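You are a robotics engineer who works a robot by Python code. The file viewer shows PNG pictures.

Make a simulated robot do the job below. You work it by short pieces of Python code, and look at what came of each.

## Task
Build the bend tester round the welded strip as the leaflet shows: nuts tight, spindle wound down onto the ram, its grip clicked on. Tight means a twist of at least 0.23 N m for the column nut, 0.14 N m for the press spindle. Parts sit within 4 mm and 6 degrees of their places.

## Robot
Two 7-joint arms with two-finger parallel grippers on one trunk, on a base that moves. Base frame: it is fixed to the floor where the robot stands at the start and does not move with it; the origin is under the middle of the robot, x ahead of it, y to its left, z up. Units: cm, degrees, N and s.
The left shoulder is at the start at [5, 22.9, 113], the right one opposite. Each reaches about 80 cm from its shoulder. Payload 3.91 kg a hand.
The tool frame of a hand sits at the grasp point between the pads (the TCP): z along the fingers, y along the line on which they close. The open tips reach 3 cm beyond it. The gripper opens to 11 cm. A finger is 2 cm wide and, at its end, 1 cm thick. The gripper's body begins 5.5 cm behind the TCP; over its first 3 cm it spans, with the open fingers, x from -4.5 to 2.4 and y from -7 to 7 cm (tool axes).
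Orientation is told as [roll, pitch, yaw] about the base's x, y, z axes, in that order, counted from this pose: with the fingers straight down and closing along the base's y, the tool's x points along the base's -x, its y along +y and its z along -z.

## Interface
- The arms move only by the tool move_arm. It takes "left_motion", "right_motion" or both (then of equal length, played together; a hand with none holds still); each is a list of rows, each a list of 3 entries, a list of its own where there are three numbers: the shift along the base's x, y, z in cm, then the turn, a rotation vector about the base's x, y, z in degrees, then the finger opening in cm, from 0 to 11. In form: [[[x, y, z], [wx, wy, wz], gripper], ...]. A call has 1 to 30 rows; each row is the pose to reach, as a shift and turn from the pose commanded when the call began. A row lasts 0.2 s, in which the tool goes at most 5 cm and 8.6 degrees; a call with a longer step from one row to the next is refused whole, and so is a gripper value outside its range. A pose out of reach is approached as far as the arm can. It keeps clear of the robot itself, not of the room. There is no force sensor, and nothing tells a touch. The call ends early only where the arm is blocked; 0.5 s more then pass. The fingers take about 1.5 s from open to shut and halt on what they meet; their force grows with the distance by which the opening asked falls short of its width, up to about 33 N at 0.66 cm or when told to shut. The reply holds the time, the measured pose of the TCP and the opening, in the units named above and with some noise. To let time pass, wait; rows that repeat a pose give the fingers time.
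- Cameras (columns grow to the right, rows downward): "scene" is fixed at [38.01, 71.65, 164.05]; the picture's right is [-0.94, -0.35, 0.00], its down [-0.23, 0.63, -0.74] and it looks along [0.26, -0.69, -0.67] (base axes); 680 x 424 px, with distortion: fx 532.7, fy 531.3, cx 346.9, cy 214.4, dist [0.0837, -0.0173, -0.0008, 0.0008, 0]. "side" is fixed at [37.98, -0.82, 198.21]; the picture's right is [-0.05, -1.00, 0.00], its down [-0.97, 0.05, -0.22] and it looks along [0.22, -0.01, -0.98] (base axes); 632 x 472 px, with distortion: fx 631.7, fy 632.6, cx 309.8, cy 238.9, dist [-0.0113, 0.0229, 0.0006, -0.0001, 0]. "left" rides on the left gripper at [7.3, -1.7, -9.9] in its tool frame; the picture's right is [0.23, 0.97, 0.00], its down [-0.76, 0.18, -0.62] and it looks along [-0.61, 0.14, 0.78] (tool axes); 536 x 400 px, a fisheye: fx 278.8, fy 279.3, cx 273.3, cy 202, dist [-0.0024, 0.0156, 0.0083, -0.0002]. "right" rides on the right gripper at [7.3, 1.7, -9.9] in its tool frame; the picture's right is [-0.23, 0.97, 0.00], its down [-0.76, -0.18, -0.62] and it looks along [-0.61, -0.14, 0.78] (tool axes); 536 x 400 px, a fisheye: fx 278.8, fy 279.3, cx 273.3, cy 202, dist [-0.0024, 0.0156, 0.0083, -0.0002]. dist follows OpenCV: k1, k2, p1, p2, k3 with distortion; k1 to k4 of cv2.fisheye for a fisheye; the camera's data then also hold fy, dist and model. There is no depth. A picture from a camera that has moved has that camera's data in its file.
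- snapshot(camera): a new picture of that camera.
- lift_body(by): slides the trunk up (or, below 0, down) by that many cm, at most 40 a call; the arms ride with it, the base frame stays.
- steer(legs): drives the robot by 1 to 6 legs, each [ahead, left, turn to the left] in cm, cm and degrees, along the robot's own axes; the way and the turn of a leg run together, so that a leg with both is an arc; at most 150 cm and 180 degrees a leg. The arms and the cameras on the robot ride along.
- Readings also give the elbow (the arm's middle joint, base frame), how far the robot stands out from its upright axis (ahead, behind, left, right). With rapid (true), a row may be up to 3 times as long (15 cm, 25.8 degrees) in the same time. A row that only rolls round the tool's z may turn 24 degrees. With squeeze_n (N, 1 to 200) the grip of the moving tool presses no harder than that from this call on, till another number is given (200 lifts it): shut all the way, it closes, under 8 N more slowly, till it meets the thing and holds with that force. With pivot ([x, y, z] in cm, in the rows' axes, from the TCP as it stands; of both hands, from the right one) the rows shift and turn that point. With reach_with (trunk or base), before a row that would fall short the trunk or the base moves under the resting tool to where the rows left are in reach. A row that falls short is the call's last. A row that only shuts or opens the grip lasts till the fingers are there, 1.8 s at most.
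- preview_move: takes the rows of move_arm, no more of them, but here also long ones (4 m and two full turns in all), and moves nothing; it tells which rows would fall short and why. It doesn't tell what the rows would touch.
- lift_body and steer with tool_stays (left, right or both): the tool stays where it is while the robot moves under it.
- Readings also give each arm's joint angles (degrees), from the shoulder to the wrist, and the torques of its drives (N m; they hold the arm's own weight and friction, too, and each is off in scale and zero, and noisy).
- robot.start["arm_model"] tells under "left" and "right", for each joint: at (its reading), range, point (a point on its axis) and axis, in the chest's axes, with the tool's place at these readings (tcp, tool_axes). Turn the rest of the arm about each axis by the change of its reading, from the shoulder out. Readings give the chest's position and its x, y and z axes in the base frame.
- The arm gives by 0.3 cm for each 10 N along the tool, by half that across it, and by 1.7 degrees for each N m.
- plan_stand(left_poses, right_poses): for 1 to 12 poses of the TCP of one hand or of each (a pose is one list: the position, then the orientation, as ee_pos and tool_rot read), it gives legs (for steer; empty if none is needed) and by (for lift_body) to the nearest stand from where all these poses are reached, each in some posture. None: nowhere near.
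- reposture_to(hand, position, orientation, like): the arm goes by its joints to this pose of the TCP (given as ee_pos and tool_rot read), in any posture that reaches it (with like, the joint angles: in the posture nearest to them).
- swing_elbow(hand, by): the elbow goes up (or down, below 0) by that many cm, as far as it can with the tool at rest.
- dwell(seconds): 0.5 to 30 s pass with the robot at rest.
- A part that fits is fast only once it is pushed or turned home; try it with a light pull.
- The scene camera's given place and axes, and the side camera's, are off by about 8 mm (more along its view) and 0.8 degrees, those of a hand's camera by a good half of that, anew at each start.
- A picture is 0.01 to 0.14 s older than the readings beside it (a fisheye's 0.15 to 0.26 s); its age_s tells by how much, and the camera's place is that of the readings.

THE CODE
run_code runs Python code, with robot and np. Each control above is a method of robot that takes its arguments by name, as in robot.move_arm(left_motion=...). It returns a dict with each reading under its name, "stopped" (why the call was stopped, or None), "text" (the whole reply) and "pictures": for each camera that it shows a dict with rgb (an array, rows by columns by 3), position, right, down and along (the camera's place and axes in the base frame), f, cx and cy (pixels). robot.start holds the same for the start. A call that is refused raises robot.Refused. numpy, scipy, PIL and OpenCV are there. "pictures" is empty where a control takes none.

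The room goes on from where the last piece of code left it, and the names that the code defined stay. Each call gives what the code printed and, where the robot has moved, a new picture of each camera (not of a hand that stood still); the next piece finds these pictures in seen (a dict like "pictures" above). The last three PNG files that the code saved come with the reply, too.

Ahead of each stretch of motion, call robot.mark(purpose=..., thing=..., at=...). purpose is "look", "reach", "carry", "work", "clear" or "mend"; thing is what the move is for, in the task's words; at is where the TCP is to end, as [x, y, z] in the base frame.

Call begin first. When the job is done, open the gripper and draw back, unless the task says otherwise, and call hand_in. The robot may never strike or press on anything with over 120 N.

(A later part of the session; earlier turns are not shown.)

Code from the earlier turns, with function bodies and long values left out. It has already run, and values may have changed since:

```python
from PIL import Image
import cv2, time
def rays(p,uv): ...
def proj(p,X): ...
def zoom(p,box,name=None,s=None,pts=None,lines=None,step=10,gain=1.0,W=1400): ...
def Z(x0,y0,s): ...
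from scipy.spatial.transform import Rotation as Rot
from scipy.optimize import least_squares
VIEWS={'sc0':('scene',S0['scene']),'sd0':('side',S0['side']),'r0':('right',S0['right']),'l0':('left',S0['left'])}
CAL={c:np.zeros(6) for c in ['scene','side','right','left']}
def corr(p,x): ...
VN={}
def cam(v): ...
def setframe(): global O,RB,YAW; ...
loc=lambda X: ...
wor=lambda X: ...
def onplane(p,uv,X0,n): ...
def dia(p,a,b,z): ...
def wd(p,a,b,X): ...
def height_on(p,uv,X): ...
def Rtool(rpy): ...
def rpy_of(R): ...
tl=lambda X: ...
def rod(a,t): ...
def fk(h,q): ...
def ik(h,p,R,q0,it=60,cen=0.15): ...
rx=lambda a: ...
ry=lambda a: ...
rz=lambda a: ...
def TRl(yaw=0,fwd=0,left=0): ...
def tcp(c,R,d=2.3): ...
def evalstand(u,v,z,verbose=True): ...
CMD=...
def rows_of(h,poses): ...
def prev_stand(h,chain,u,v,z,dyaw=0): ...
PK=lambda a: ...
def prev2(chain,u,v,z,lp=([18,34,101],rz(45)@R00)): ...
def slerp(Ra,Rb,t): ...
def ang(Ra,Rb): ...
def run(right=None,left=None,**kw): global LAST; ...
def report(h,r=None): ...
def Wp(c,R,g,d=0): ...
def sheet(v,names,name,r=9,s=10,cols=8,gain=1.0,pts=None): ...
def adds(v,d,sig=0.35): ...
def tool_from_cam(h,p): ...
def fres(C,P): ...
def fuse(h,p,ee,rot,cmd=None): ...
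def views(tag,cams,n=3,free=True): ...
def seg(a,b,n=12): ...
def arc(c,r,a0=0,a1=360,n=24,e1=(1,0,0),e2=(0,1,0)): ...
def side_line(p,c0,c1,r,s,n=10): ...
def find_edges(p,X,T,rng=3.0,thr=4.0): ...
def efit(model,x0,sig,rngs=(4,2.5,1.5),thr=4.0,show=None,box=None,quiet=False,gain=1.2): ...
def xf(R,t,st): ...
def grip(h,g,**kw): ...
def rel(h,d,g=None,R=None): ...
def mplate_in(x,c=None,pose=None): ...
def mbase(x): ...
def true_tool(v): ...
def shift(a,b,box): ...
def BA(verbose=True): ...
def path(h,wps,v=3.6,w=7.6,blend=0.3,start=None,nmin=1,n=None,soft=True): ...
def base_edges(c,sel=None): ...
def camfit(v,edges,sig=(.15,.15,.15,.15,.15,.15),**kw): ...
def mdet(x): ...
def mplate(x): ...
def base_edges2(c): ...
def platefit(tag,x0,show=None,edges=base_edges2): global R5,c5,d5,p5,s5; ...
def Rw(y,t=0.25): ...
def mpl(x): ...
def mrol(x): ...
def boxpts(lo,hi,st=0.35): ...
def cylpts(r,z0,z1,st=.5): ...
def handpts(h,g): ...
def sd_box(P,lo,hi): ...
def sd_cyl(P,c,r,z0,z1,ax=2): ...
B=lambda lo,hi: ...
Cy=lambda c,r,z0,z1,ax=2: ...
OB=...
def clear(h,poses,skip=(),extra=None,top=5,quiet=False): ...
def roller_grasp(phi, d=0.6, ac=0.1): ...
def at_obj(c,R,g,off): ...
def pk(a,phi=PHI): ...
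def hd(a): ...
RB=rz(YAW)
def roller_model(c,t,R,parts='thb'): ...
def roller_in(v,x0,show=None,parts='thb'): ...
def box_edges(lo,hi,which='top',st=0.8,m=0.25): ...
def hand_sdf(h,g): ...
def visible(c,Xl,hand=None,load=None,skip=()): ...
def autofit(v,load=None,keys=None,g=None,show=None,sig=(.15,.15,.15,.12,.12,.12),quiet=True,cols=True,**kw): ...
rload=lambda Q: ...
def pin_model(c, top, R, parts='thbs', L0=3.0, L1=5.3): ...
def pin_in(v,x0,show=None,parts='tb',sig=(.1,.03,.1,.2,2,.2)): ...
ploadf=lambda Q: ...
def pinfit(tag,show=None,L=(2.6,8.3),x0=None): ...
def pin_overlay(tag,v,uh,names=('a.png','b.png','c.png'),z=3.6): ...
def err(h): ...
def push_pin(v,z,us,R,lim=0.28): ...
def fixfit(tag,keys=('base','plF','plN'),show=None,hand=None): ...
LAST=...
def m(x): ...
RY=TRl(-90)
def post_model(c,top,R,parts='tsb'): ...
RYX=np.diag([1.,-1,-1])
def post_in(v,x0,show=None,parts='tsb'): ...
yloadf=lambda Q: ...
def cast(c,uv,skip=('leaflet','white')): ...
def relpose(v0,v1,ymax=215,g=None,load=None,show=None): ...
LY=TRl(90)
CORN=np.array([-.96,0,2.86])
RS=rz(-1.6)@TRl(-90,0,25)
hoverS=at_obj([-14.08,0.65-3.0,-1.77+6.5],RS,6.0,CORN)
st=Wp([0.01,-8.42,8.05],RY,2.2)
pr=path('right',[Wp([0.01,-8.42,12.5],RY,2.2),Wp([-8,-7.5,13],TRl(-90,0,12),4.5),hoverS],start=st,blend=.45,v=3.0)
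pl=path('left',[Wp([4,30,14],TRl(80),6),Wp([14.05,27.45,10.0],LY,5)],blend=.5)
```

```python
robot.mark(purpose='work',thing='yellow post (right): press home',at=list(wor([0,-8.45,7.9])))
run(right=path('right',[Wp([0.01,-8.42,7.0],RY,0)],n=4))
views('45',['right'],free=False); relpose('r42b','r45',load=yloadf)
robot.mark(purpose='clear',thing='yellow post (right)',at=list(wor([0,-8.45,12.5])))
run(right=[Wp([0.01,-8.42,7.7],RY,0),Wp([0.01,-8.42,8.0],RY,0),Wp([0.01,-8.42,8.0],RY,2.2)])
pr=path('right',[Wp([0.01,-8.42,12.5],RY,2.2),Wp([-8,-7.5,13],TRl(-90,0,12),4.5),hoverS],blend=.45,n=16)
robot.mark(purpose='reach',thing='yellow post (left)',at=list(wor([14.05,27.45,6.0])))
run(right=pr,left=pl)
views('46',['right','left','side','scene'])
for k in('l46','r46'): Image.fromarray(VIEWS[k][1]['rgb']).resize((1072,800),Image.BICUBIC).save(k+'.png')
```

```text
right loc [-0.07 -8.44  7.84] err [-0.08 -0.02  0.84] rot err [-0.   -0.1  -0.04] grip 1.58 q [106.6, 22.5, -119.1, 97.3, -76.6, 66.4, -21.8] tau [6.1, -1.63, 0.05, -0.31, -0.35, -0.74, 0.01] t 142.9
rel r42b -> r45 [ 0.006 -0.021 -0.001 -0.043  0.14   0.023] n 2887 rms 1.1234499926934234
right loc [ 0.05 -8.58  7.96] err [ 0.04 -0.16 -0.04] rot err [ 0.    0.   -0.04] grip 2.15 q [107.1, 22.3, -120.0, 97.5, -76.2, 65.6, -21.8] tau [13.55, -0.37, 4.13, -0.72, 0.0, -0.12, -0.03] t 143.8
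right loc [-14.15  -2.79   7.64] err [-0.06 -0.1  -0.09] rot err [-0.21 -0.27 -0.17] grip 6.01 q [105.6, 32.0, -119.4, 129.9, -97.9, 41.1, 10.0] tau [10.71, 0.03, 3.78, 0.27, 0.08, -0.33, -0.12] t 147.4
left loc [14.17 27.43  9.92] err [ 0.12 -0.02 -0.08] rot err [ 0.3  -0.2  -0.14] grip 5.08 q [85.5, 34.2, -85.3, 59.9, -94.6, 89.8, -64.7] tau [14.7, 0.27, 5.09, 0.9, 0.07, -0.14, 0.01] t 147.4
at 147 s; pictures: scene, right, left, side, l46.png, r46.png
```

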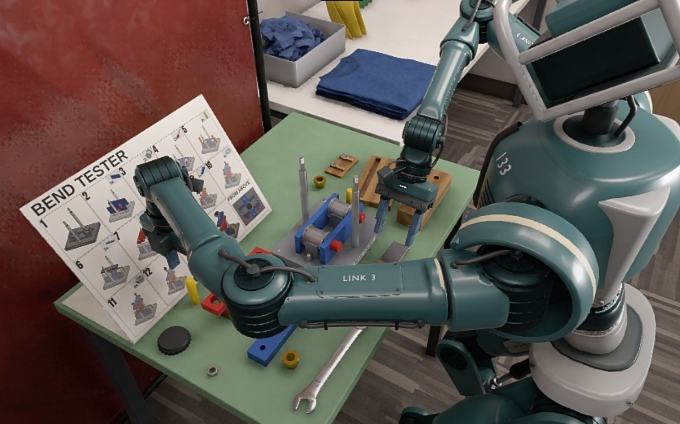

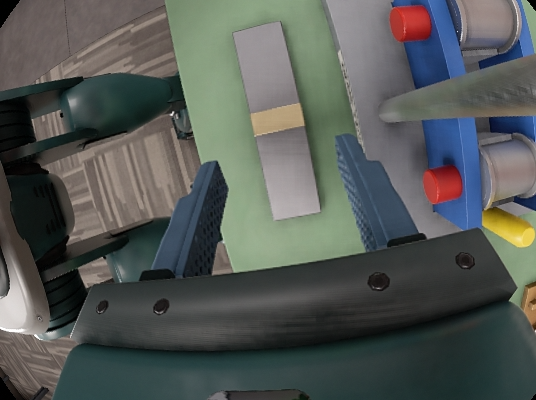

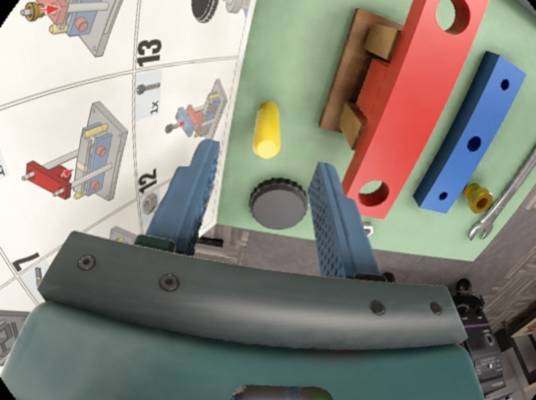

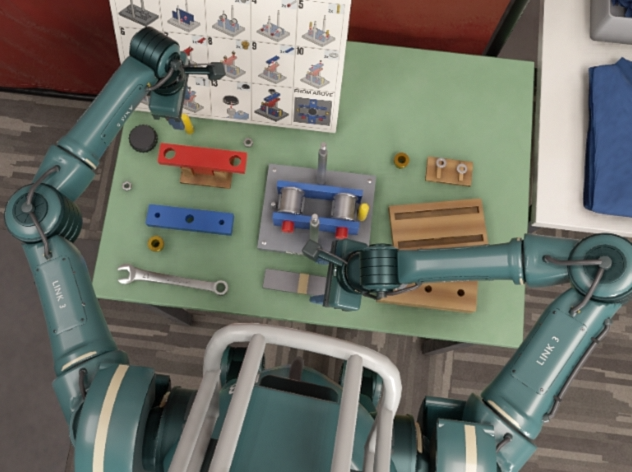

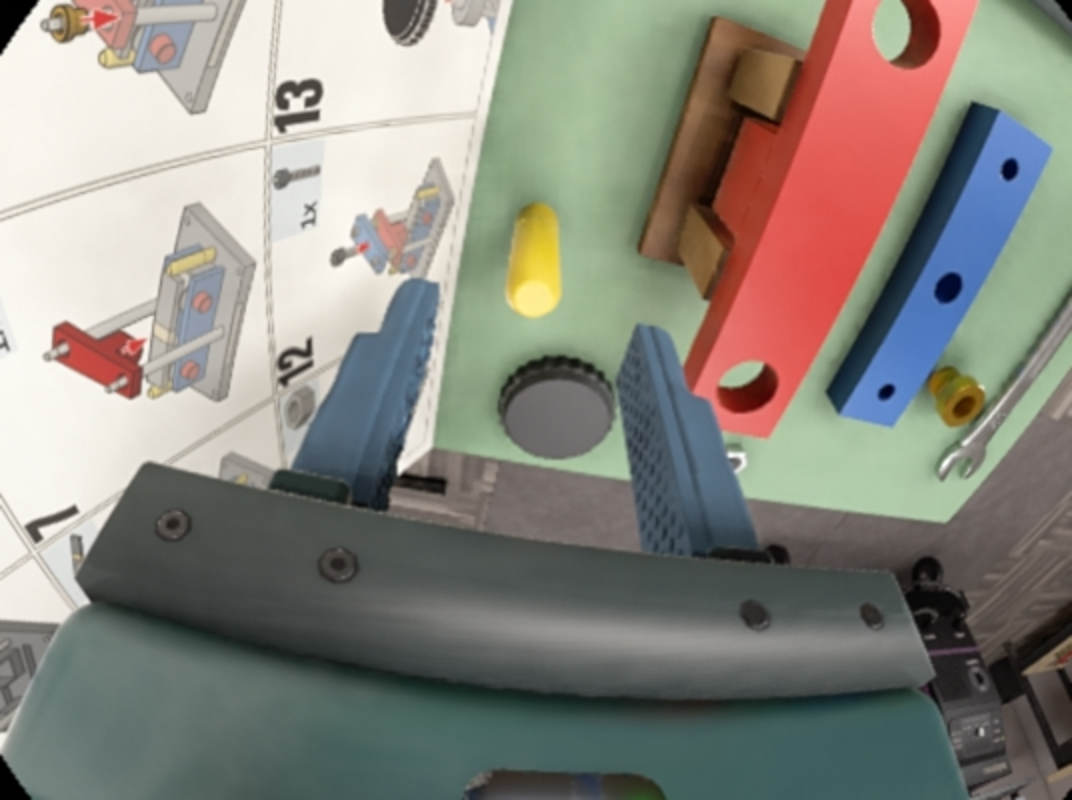

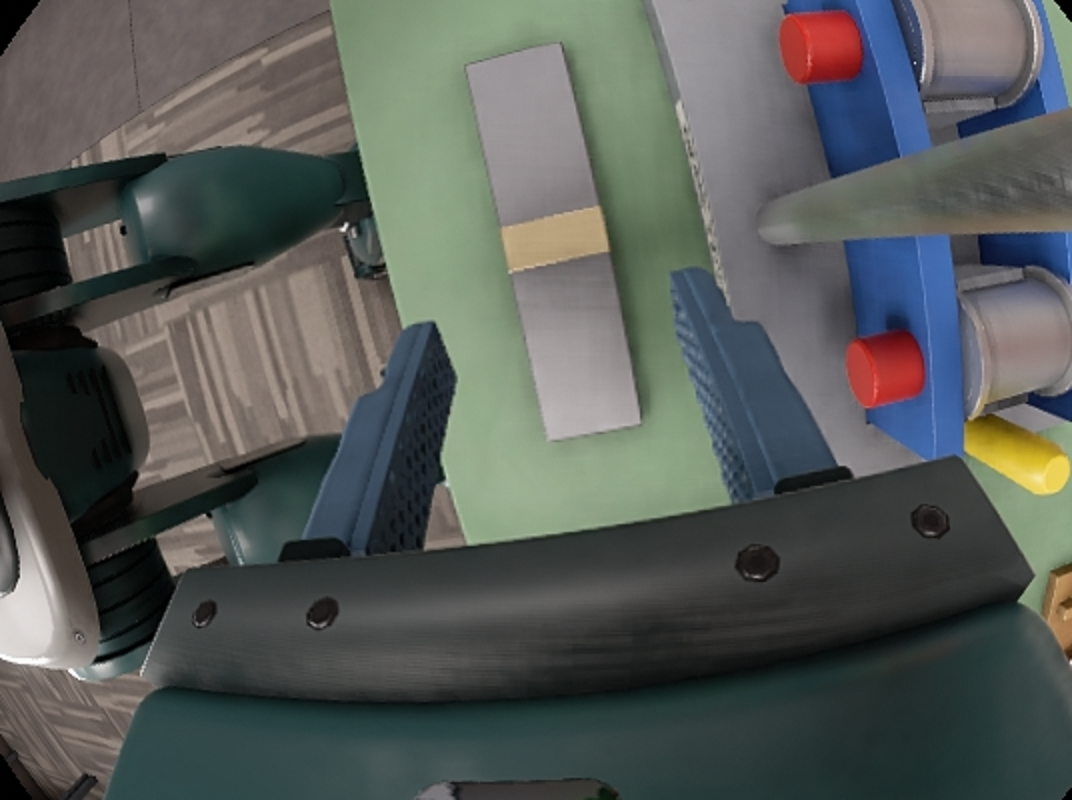

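```python
c=cam('l46')
x=efit(lambda x:post_model(c,wor(x),RB),[14.05,27.45,4.85],[.3,.3,.05],show=['a.png'],rngs=(4,2.5,1.5))
pt,Rt=true_tool('l46'); print('tool',loc(pt),'cmd',loc(CMD['left'][0]))
print(CAL['left'],CAL['right'])
Image.fromarray(np.rot90(np.array(zoom(VIEWS['l46'][1],(0,0,260,260),s=5,step=1000)),-1)).save('b.png')
```

```text
fit [14.242 27.499  4.958] +- [0.009 0.03  0.067]
 edges [(10, -0.15), (8, 0.22), (8, -0.11), (10, -0.0)]
zoom None origin 239 86 scale 10
tool [14.18 27.42  9.95] cmd [14.05 27.45 10.  ]
[ 0.32 -0.2  -0.11  0.02  0.28 -0.09] [-0.25 -0.14  0.22 -0.19 -0.03 -0.08]
zoom None origin 0 0 scale 5
at 147 s; pictures: a.png, b.png
```

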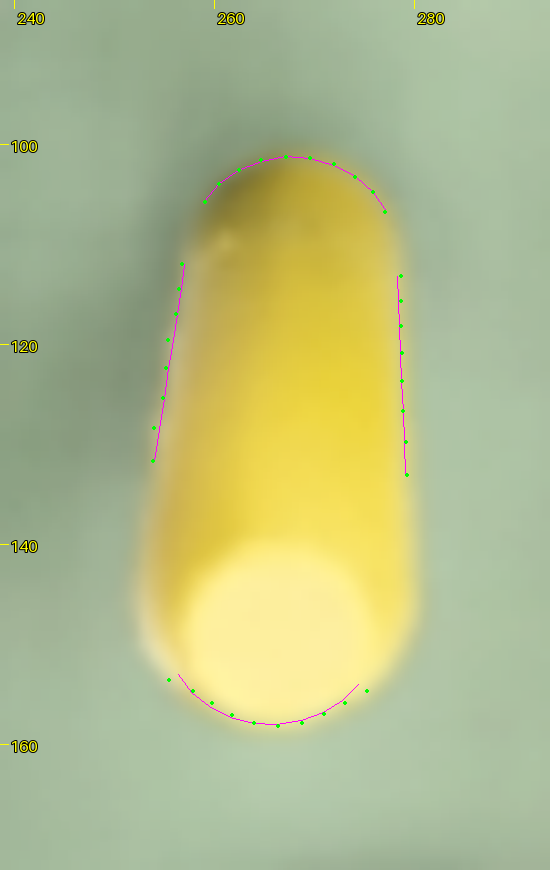

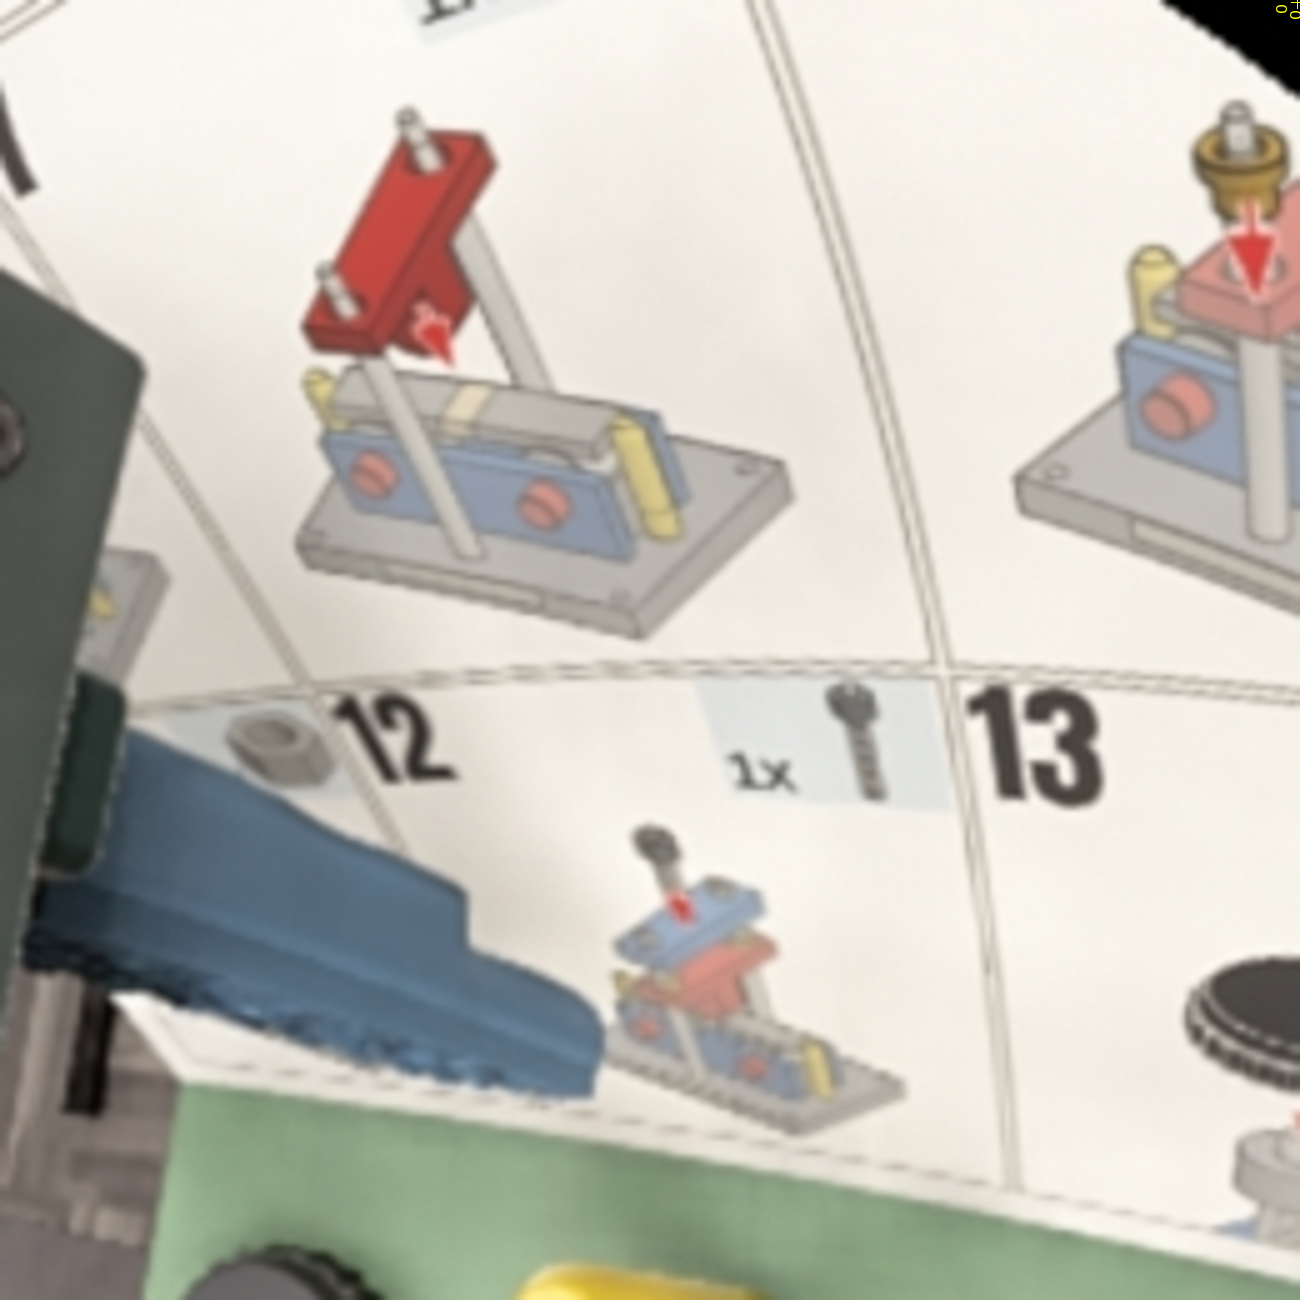

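```python
robot.mark(purpose='reach',thing='yellow post (left)',at=list(wor([14.2,27.5,6.0])))
run(left=path('left',[Wp([14.11,27.50,6.08],LY,3.2)],v=2.0))
grip('left',0)
views('47',['left','scene','side'])
c=cam('l47')
x=efit(lambda x:post_model(c,wor(x),RB),[14.2,27.5,4.9],[.3,.3,.15],show=['a.png'],rngs=(4,2.5,1.5))
pt,Rt=true_tool('l47'); print('tool',loc(pt),'cmd',loc(CMD['left'][0]),'post in tool',(wor(x)-pt)@Rt)
Image.fromarray(VIEWS['l47'][1]['rgb']).resize((1072,800),Image.BICUBIC).save('b.png')
```

```text
left loc [14.19 27.4   6.1 ] err [ 0.08 -0.1   0.02] rot err [ 0.3  -0.2  -0.14] grip 3.25 q [81.8, 33.5, -86.1, 58.4, -95.8, 85.7, -65.4] tau [14.17, -0.29, 5.02, 0.6, 0.09, -0.11, 0.0] t 148.8
left loc [14.19 27.4   6.09] err [ 0.08 -0.1   0.01] rot err [ 0.3  -0.2  -0.14] grip 1.53 q [81.8, 33.5, -86.1, 58.4, -95.8, 85.7, -65.4] tau [14.58, -0.05, 5.05, 0.9, 0.14, -0.1, -0.01] t 149.6
fit [14.242 27.431  5.117] +- [0.008 0.023 0.037]
 edges [(10, -0.02), (7, -0.1), (8, 0.07), (10, -0.05)]
zoom None origin 235 104 scale 8
tool [14.21 27.44  6.09] cmd [14.11 27.5   6.08] post in tool [ 0.01 -0.03  0.97]
at 150 s; pictures: scene, left, side, a.png, b.png
```

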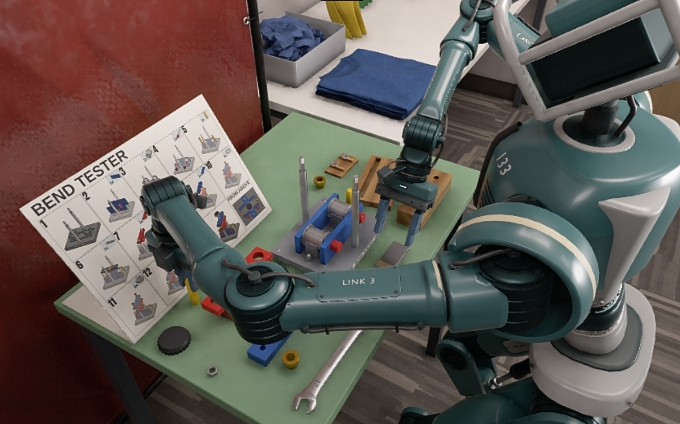

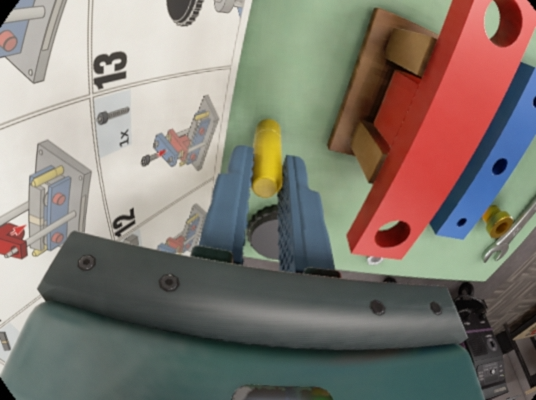

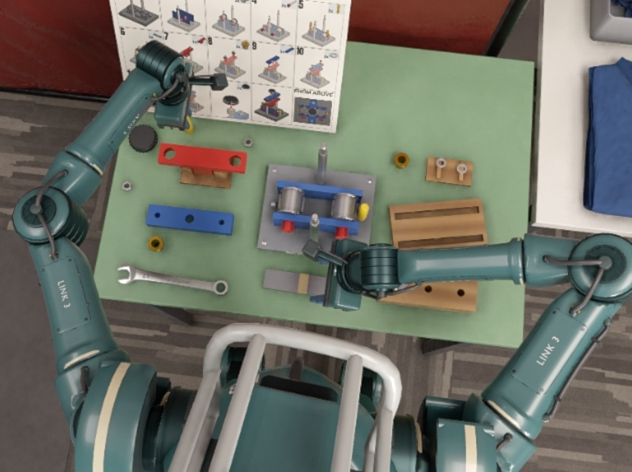

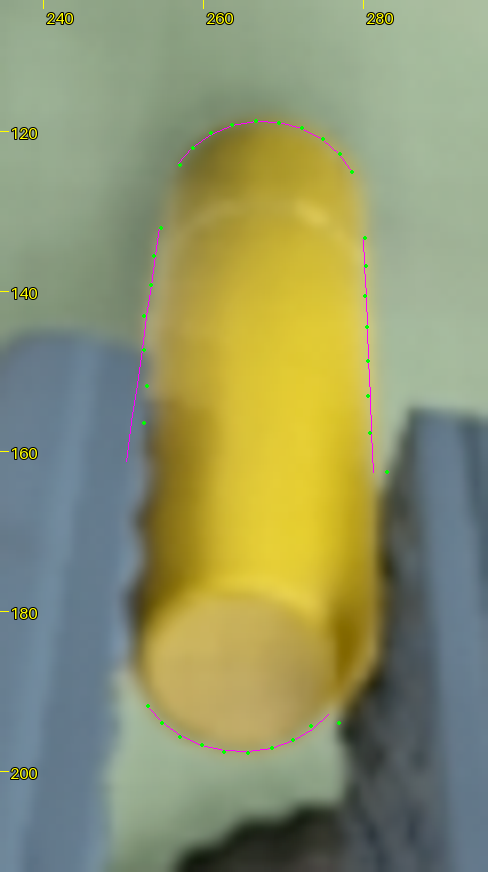

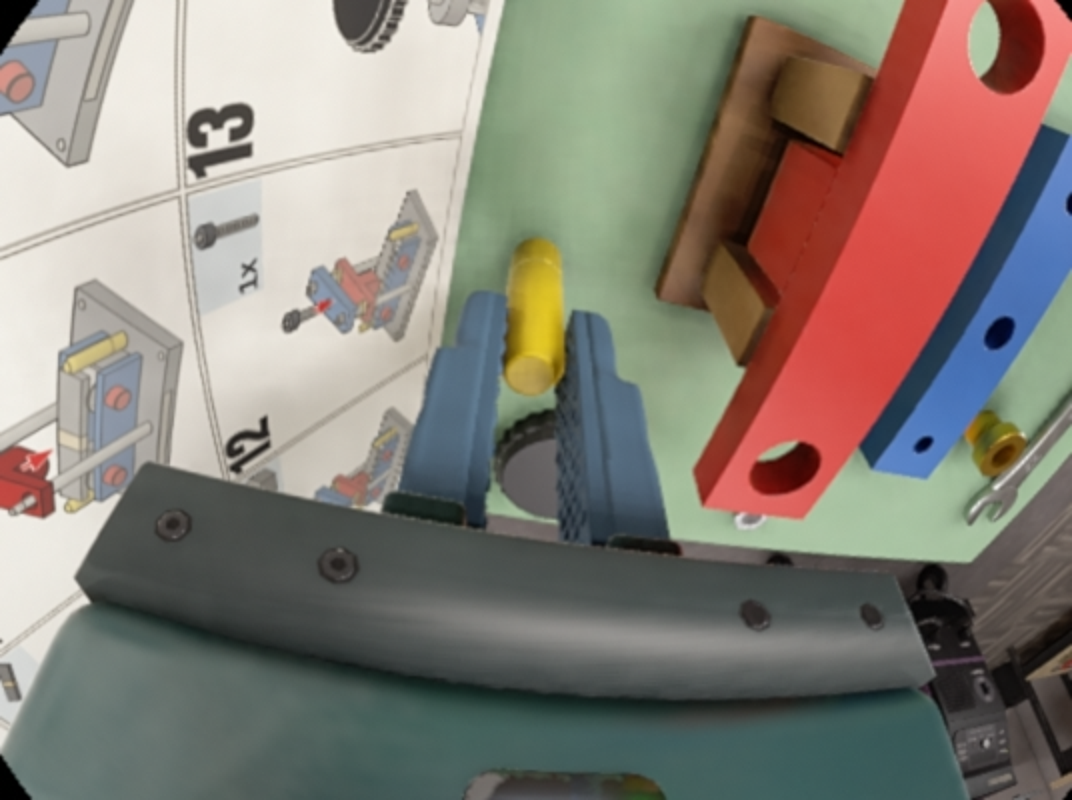

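```python
OB.pop('yelL',None)
load=cylpts(.85,1.0,7.95)
pl=path('left',[Wp([13.6,27.0,14.6],LY,0),Wp([0.3,10.5,14.6],LY,0),Wp([-.08,8.55,11.6],LY,0)],blend=.4,v=3.2)
clear('left',pl,extra=load,top=7)
print(robot.preview_move(left_motion=rows_of('left',pl))['text'])
robot.mark(purpose='carry',thing='yellow post (left)',at=list(wor([0,8.5,7.95])))
run(left=pl)
views('48',['left','scene','side'])
autofit('l48',yloadf,keys=['base'],show=['a.png'],sig=(.25,.25,.25,.3,.3,.3))
print(VN['l48'])
print(post_in('l48',[0,0,1.0,0,0],show=['b.png']))
Image.fromarray(VIEWS['l48'][1]['rgb']).resize((1072,800),Image.BICUBIC).save('c.png')
```

```text
clearance ['load-wall3 0.56 @14', 'load-rolL 0.85 @14', 'load-table 1.42 @0', 'load-rolLn 1.60 @14', 'load-plN 1.63 @14', 'load-rolLf 1.73 @14', 'load-plF 1.79 @14']
every row is in reach
left loc [-0.    8.48 11.54] err [ 0.08 -0.07 -0.06] rot err [ 0.3  -0.2  -0.14] grip 1.53 q [87.6, 28.8, -87.4, 98.5, -92.2, 91.8, -20.6] tau [12.9, -1.01, 6.49, 0.2, 0.21, -0.01, 0.03] t 153.0
zoom None origin 150 0 scale 2
l48 tool loc [ 0.01  8.43 11.45] vs cmd [ 0.09 -0.12 -0.15] rot [ 0.17 -0.2  -0.24]
[-0.01 -0.12  0.04  0.07 -0.03  0.12]
fit [-0.044 -0.009  1.058 -0.537  0.42 ] +- [0.06  0.019 0.075 0.21  0.328]
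 edges [(10, -0.09), (6, -0.84), (8, 0.16), (10, -0.05)]
zoom None origin 236 104 scale 8
[-0.04 -0.01  1.06 -0.54  0.42]
at 153 s; pictures: scene, left, side, a.png, b.png, c.png
```

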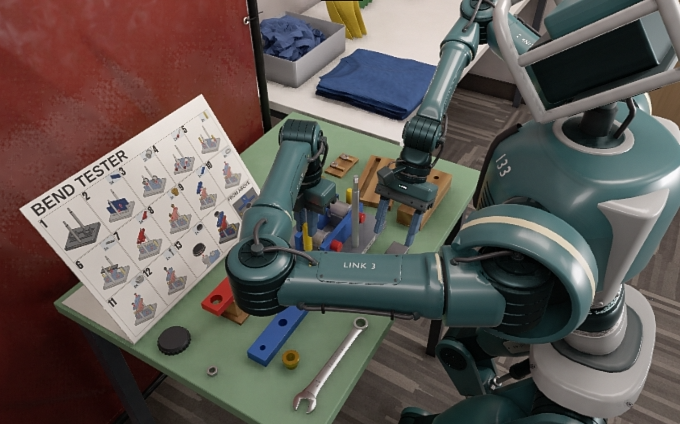

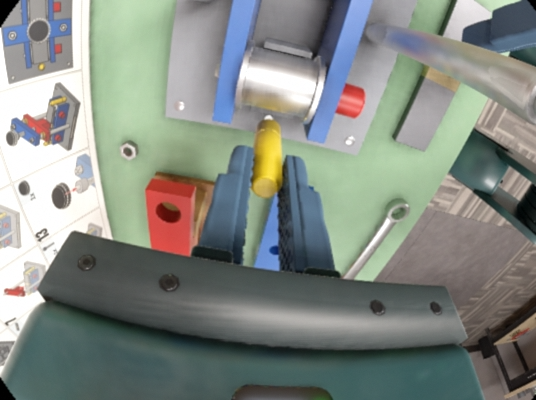

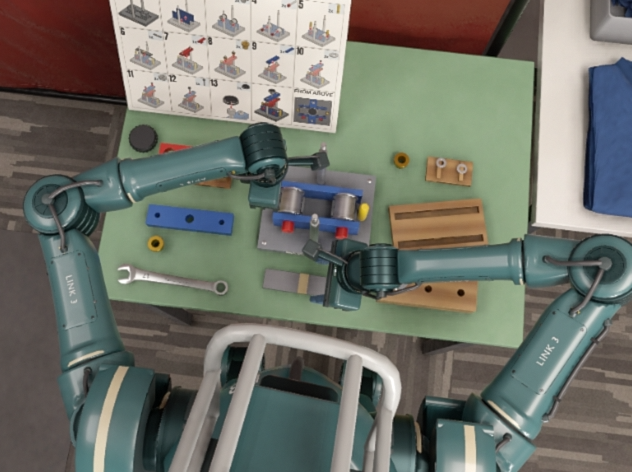

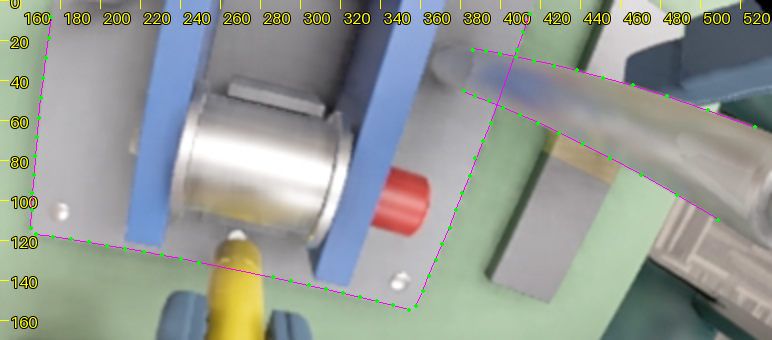

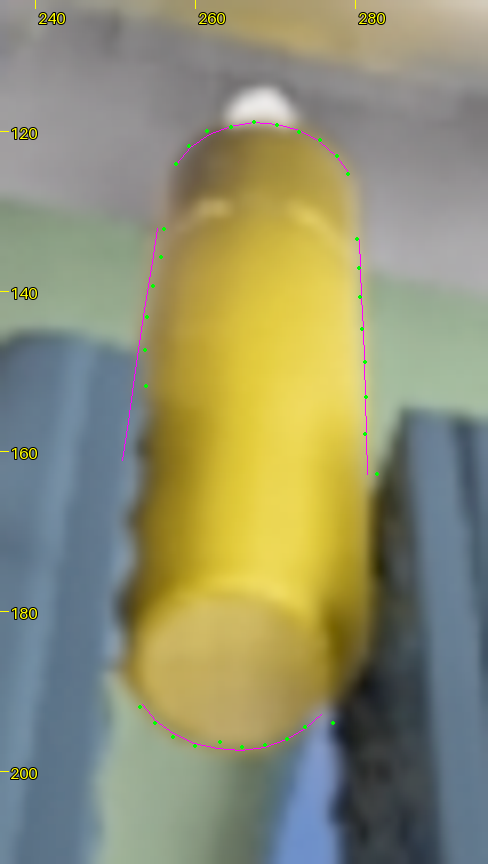

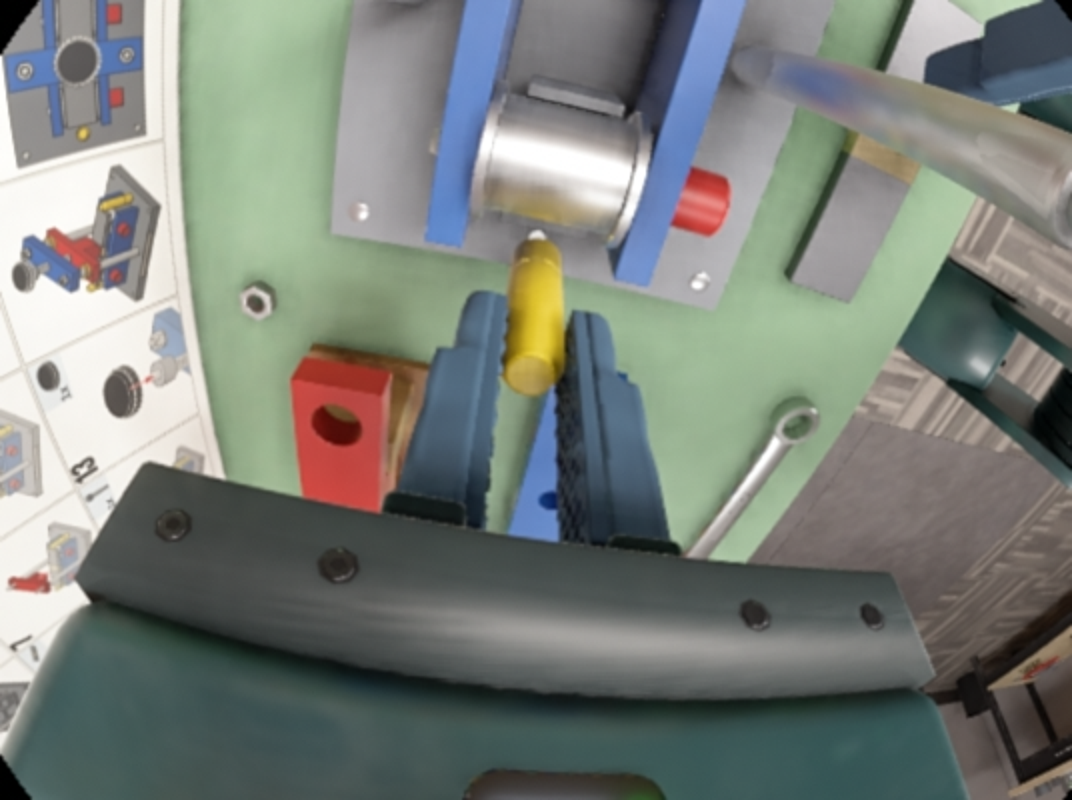

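```python
def post_model(c,top,R,parts='tsb',L=6.76):
    ax=R[:,2]; e1=R[:,0]; e2=R[:,1]; w=top-c['position']; d=np.degrees(np.arctan2(w@e2,w@e1)); M=[]
    if 't' in parts: M+=[(c,)+arc(top,.63,d-45,d+45,10,e1,e2)]
    if 's' in parts: M+=[(c,)+side_line(c,top-3.2*ax,top-6.2*ax,.84,s,8) for s in(-1,1)]
    if 'b' in parts: M+=[(c,)+arc(top-L*ax,.84,d+180-60,d+180+60,10,e1,e2)]
    return M
x=post_in('l48',[-.1,0,1.15,0,0])
pt,Rt=true_tool('l48'); Rr=Rot.from_rotvec(np.radians([x[3],x[4],0])).as_matrix()@RYX
bot=x[:3]-6.76*Rr[:,2]; print('bot tool',bot,'loc',loc(pt+Rt@bot))
c=cam('l48')
# stud top as seen
L=[proj(c,wor(arc([0,8.5,1.7],.36)[0])),proj(c,wor(arc([0,8.5,1.58],.48)[0])),proj(c,wor(arc([0,8.5,0],.48)[0]))]
zoom(c,(248,100,290,140),'a.png',s=20,lines=L)
c=cam('sc48'); b=loc(pt+Rt@bot)
zoom(c,(285,215,335,270),'b.png',s=18,lines=[proj(c,wor(arc(b,.84)[0])),proj(c,wor(arc([0,8.5,1.7],.48)[0]))],gain=1.3)
```

```text
fit [-0.131  0.007  1.177 -0.641  0.263] +- [0.051 0.019 0.063 0.218 0.291]
 edges [(10, 0.01), (8, -0.62), (8, 0.08), (10, -0.03)]
bot tool [-0.1   0.08  7.94] loc [-0.05  8.56  3.52]
zoom a.png origin 248 100 scale 20
zoom b.png origin 285 215 scale 18
at 153 s; pictures: a.png, b.png
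```

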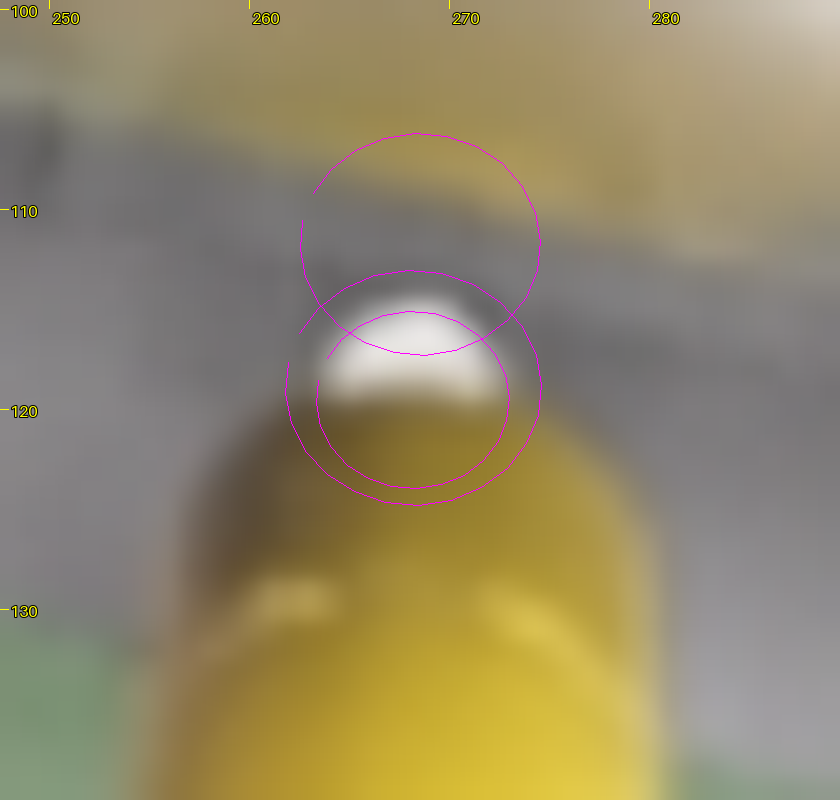

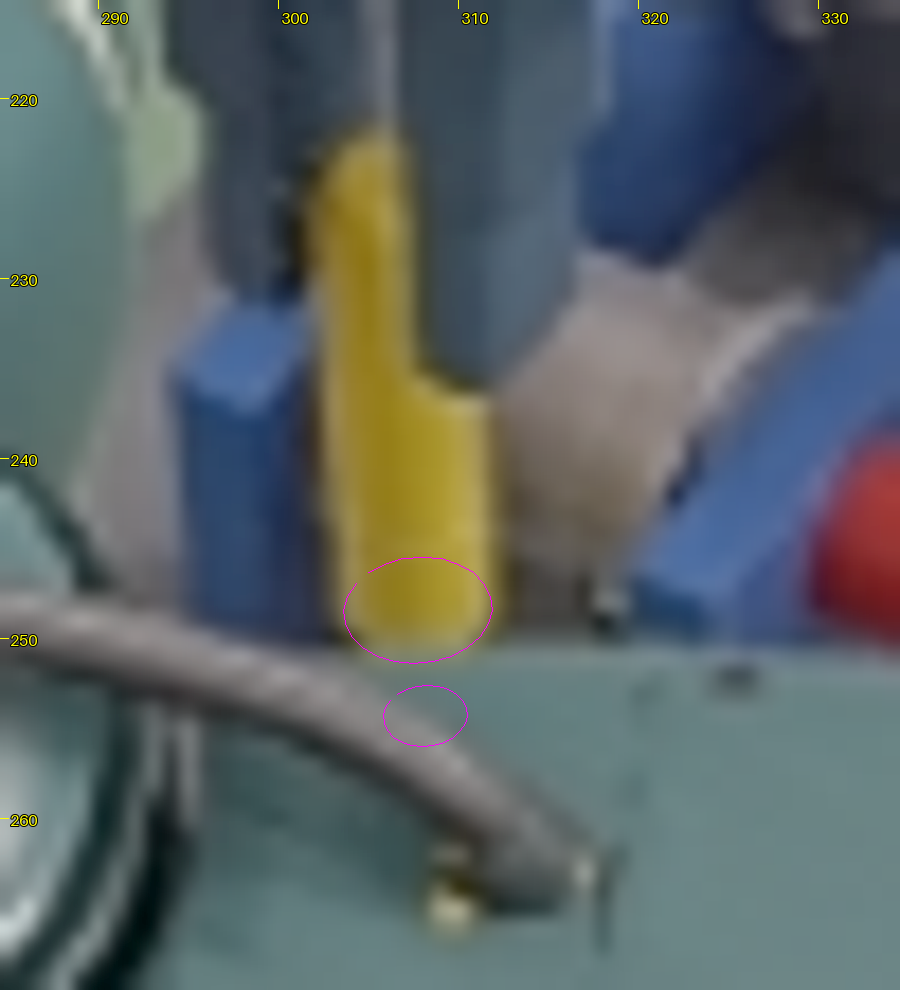

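```python
run(left=path('left',[Wp([-.04,8.49,10.3],LY,0),Wp([-.04,8.49,9.1],LY,0)],v=.9))
e=err('left'); print(e)
if e[2]<0.2:
    robot.mark(purpose='work',thing='yellow post (left): press home',at=list(wor([0,8.4,7.95])))
    run(left=path('left',[Wp([-.04,8.49,7.2],LY,0)],v=.9))
views('49',['left','scene'],free=False)
autofit('l49',yloadf,keys=['base'],sig=(.25,.25,.25,.3,.3,.3))
print(post_in('l49',[-.1,0,1.15,0,0],parts='ts'))
```

```text
left loc [0.13 8.34 9.02] err [ 0.17 -0.15 -0.08] rot err [ 0.6  -0.1  -0.14] grip 1.53 q [85.3, 28.3, -88.9, 97.8, -94.5, 89.8, -20.8] tau [12.45, -1.56, 6.32, 0.48, 0.02, -0.58, -0.02] t 154.5
[ 0.17 -0.15 -0.08]
left loc [0.01 8.48 7.99] err [ 0.05 -0.01  0.79] rot err [ 0.3  -0.4  -0.25] grip 1.53 q [84.2, 28.4, -89.5, 97.7, -95.8, 88.7, -20.9] tau [6.23, -1.3, 1.92, 0.32, -0.1, -1.17, -0.01] t 155.9
l49 tool loc [0.   8.37 7.91] vs cmd [ 0.04 -0.12  0.71] rot [ 0.35 -0.42 -0.32]
fit [-0.102  0.002  1.177 -1.625 -6.012] +- [0.056 0.018 0.067 0.247 1.111]
 edges [(10, -0.02), (8, -0.2), (8, -0.06)]
[-0.1   0.    1.18 -1.63 -6.01]
at 156 s; pictures: scene, left, side
```

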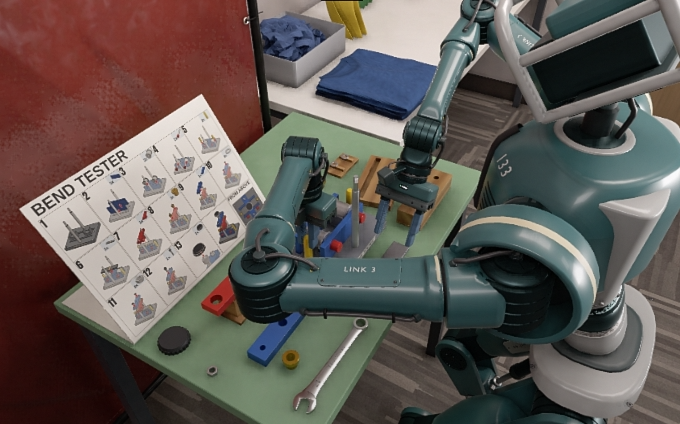

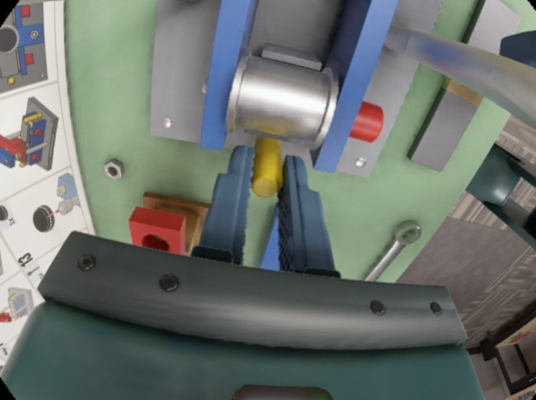

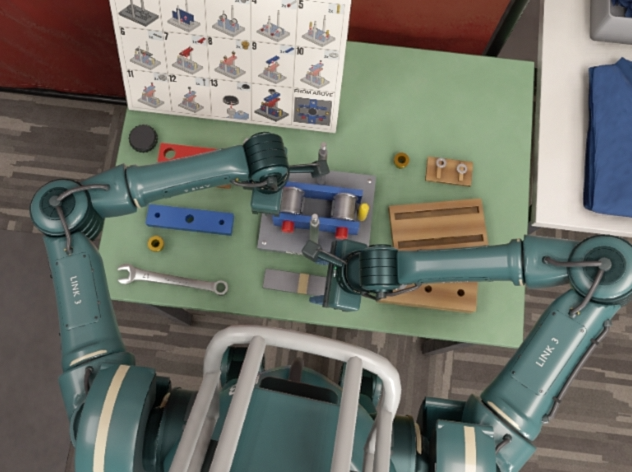

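```python
OB['postL']=Cy([0,8.5],.85,0,6.8)
autofit('r46',None,keys=['base'],g=6.0,show=['a.png'])
def rect_edges(c,x,z,L,W,which='FNLR',m=.25,n=10):
    # x=(u,v,yaw); long axis along v
    R=rz(x[2]); C=np.array([x[0],x[1],z]); P=lambda a,b,dz=0:wor(C+R@np.array([a,b,dz]))
    D={'F':((W/2,-L/2+m),(W/2,L/2-m)),'N':((-W/2,-L/2+m),(-W/2,L/2-m)),'L':((-W/2+m,L/2),(W/2-m,L/2)),'R':((-W/2+m,-L/2),(W/2-m,-L/2))}
    return [(c,)+seg(P(*D[k][0]),P(*D[k][1]),n if k in 'FN' else 6) for k in which]
def mstrip(x):
    M=rect_edges(cam('r46'),x,x[3],x[4],x[5])
    for v in('l48','l49'):
        c=cam(v); R=rz(x[2]); C=np.array([x[0],x[1],x[3]]); P=lambda a,b,dz=0:wor(C+R@np.array([a,b,dz]))
        M+=rect_edges(c,x,x[3],x[4],x[5],'L')+[(c,)+seg(P(-x[5]/2,1.5),P(-x[5]/2,7),8),(c,)+seg(P(x[5]/2,1.5),P(x[5]/2,7),8),(c,)+seg(P(x[5]/2,1.5,-x[6]),P(x[5]/2,7,-x[6]),8)]
    for v in('r42',):
        c=cam(v); M+=rect_edges(c,x,x[3],x[4],x[5],'R')+[(c,)+seg(P(-x[5]/2,-3),P(-x[5]/2,-7),8),(c,)+seg(P(x[5]/2,-3),P(x[5]/2,-7),8),(c,)+seg(P(x[5]/2,-3,-x[6]),P(x[5]/2,-7,-x[6]),8)]
    return M
VN['r42']=VN['r42b']; VIEWS['r42']=VIEWS['r42b']
xs=efit(mstrip,[-14.05,1.05,-1.6,-1.1,14.9,3.7,.75],[.3,.3,1,.2,.2,.1,.1],show=['b.png','c.png'],rngs=(3,2,1.2))
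```

```text
zoom None origin 316 0 scale 3
r46 tool loc [-14.02  -3.15   8.23] vs cmd [ 0.07 -0.46  0.5 ] rot [-0.13 -0.95  2.29]
fit [-14.053   1.078  -1.463  -1.005  14.919   3.765   0.867] +- [0.023 0.011 0.065 0.03  0.029 0.014 0.018]
 edges [(4, 0.01), (5, -0.4), (6, -0.98), (1, -0.06), (6, 0.17), (8, 0.11), (8, -0.0), (8, -0.01), (6, 0.27), (8, -0.12), (8, -0.07), (8, 0.02), (6, 0.02), (8, -0.03), (8, -0.04), (8, 0.05)]
zoom None origin 221 5 scale 4
zoom None origin 378 66 scale 9
at 156 s; pictures: a.png, b.png, c.png
```

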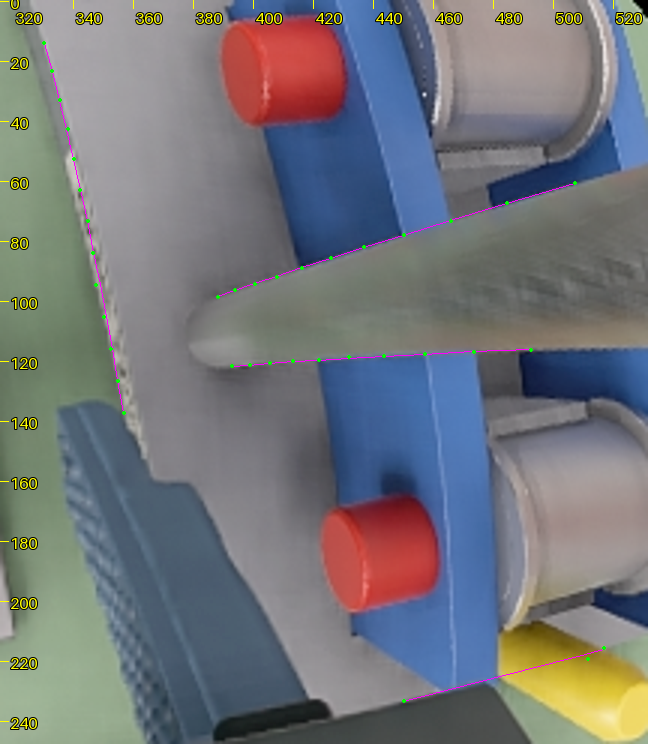

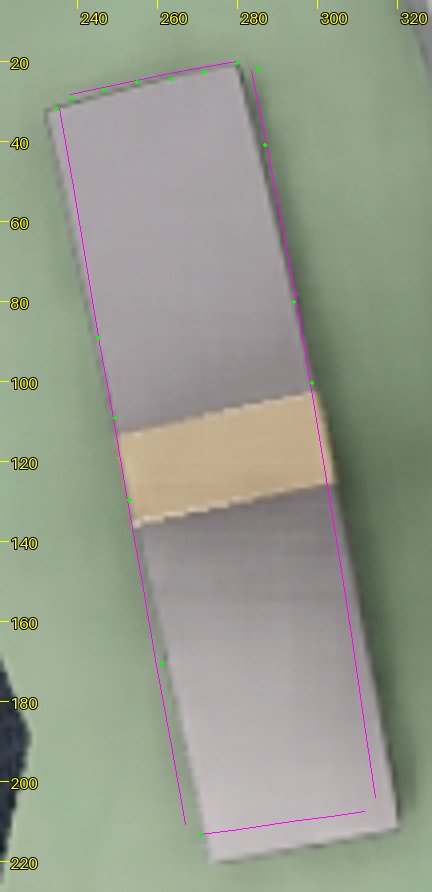

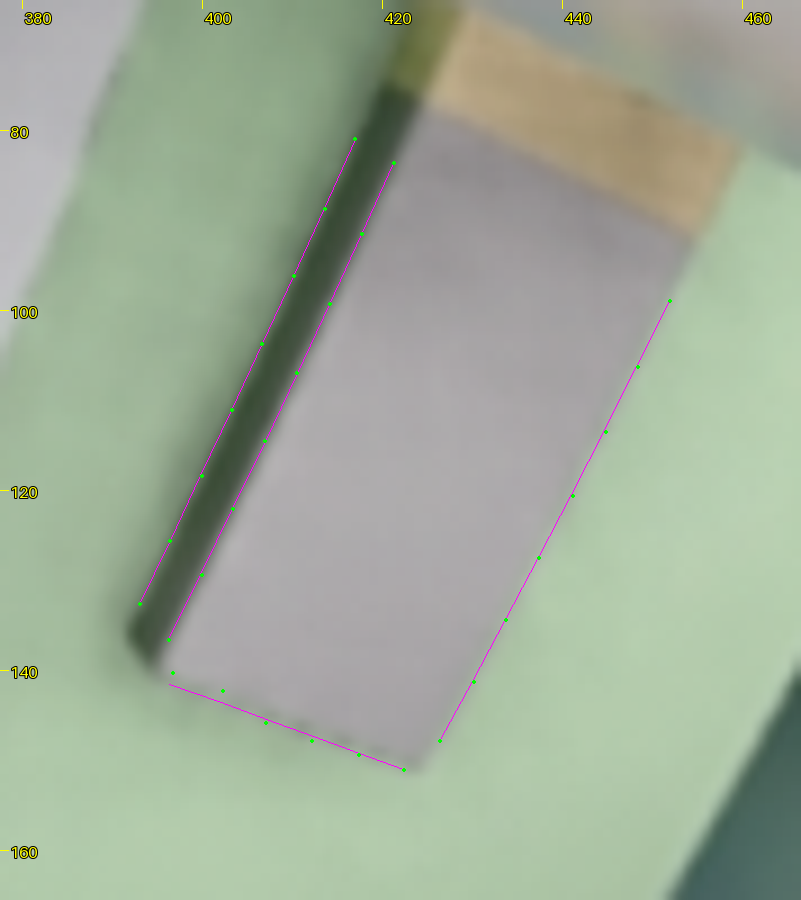

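```python
VN.pop('r46',None)
xs=efit(mstrip,[-14.05,1.08,-1.5,-1.02,14.92,3.76,.85],[.3,.3,1,.2,.2,.1,.1],show=['a.png'],rngs=(3,2,1.2))
x46=efit(lambda x:rect_edges(cam('r46'),x,xs[3],xs[4],xs[5]),xs[:3],[.3,.3,1],rngs=(3,2,1.2))
print('r46 tool vs cmd',(true_tool('r46')[0]-CMD['right'][0])@RB)
def bar_model(v,x,z,L,W,H,holes,edges):
    c=cam(v) if isinstance(v,str) else v
    R=rz(x[2]); C=np.array([x[0],x[1],z]); P=lambda a,b,dz=0:wor(C+R@np.array([a,b,dz])); M=[]
    for (b,r) in holes: M.append((c,)+arc(P(0,b),r,0,360,16))
    for e in edges:
        k=e[0]
        if k in'FN': s=1 if k=='F' else -1; M.append((c,)+seg(P(s*W/2,e[1],-H*e[3]),P(s*W/2,e[2],-H*e[3]),10))
        else: s=1 if k=='L' else -1; M.append((c,)+seg(P(-W/2+.3,s*L/2,-H*e[1]),P(W/2-.3,s*L/2,-H*e[1]),6))
    return M
def mram(x):
    z,L,W,H,r=x[3:8]
    M=bar_model('l46',x,z,L,W,H,[(6.2,r)],[('F',-5,5,0),('N',-5,7.5,0),('F',-5,5,1),('L',0)])
    M+=bar_model('l47',x,z,L,W,H,[(6.2,r),(-6.2,r)],[('F',-6,7.5,0),('N',-6,7.5,0),('F',-6,7.5,1),('L',0)])
    M+=bar_model('l48',x,z,L,W,H,[(-6.2,r)],[('F',-7.8,-1,0),('N',-7.8,-1,0),('R',0),('R',1)])
    M+=bar_model('sd42',x,z,L,W,H,[(-6.2,r),(6.2,r)],[('F',-7.5,7.5,0),('L',0)]) if 'sd42' in VIEWS else bar_model('sd41',x,z,L,W,H,[(-6.2,r),(6.2,r)],[('F',-7.5,7.5,0),('L',0)])
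    return M
xr=efit(mram,[6.55,22.55,0,5.05,16.4,3.9,1.8,1.125],[.3,.3,1,.2,.2,.1,.3,.05],show=['x.png','b.png','c.png'],rngs=(4,2.5,1.5))
```

```text
fit [-14.051   1.088  -1.494  -1.006  14.901   3.736   0.885] +- [0.016 0.009 0.064 0.022 0.024 0.015 0.018]
 edges [(10, 0.38), (10, -0.67), (6, -0.43), (6, 0.19), (6, 0.16), (8, 0.26), (8, -0.11), (8, -0.0), (6, 0.27), (8, 0.05), (8, -0.18), (8, 0.05), (6, -0.21), (8, -0.16), (8, 0.12), (8, 0.06)]
zoom None origin 217 6 scale 4
fit [-14.048   1.081  -1.597] +- [0.015 0.013 0.236]
 edges [(10, 0.43), (10, -0.67), (6, -0.38), (6, 0.27)]
r46 tool vs cmd [-0.06 -0.08 -0.06]
fit [ 6.442 22.584  0.074  5.268 16.512  3.729  2.175  1.114] +- [0.007 0.008 0.064 0.009 0.031 0.014 0.025 0.006]
 edges [(16, 0.14), (10, -0.86), (10, -0.76), (5, -1.69), (5, -0.44), (15, 0.06), (13, -0.37), (10, 0.22), (10, 1.25), (4, -0.11), (6, 0.09), (16, 0.51), (9, -0.01), (9, -0.03), (6, -0.7), (6, 0.21), (16, 0.27), (16, 0.21), (10, 0.35), (6, -0.4)]
zoom None origin 328 2 scale 4
zoom None origin 333 0 scale 3
zoom None origin 130 159 scale 8
at 156 s; pictures: x.png, b.png, c.png
```

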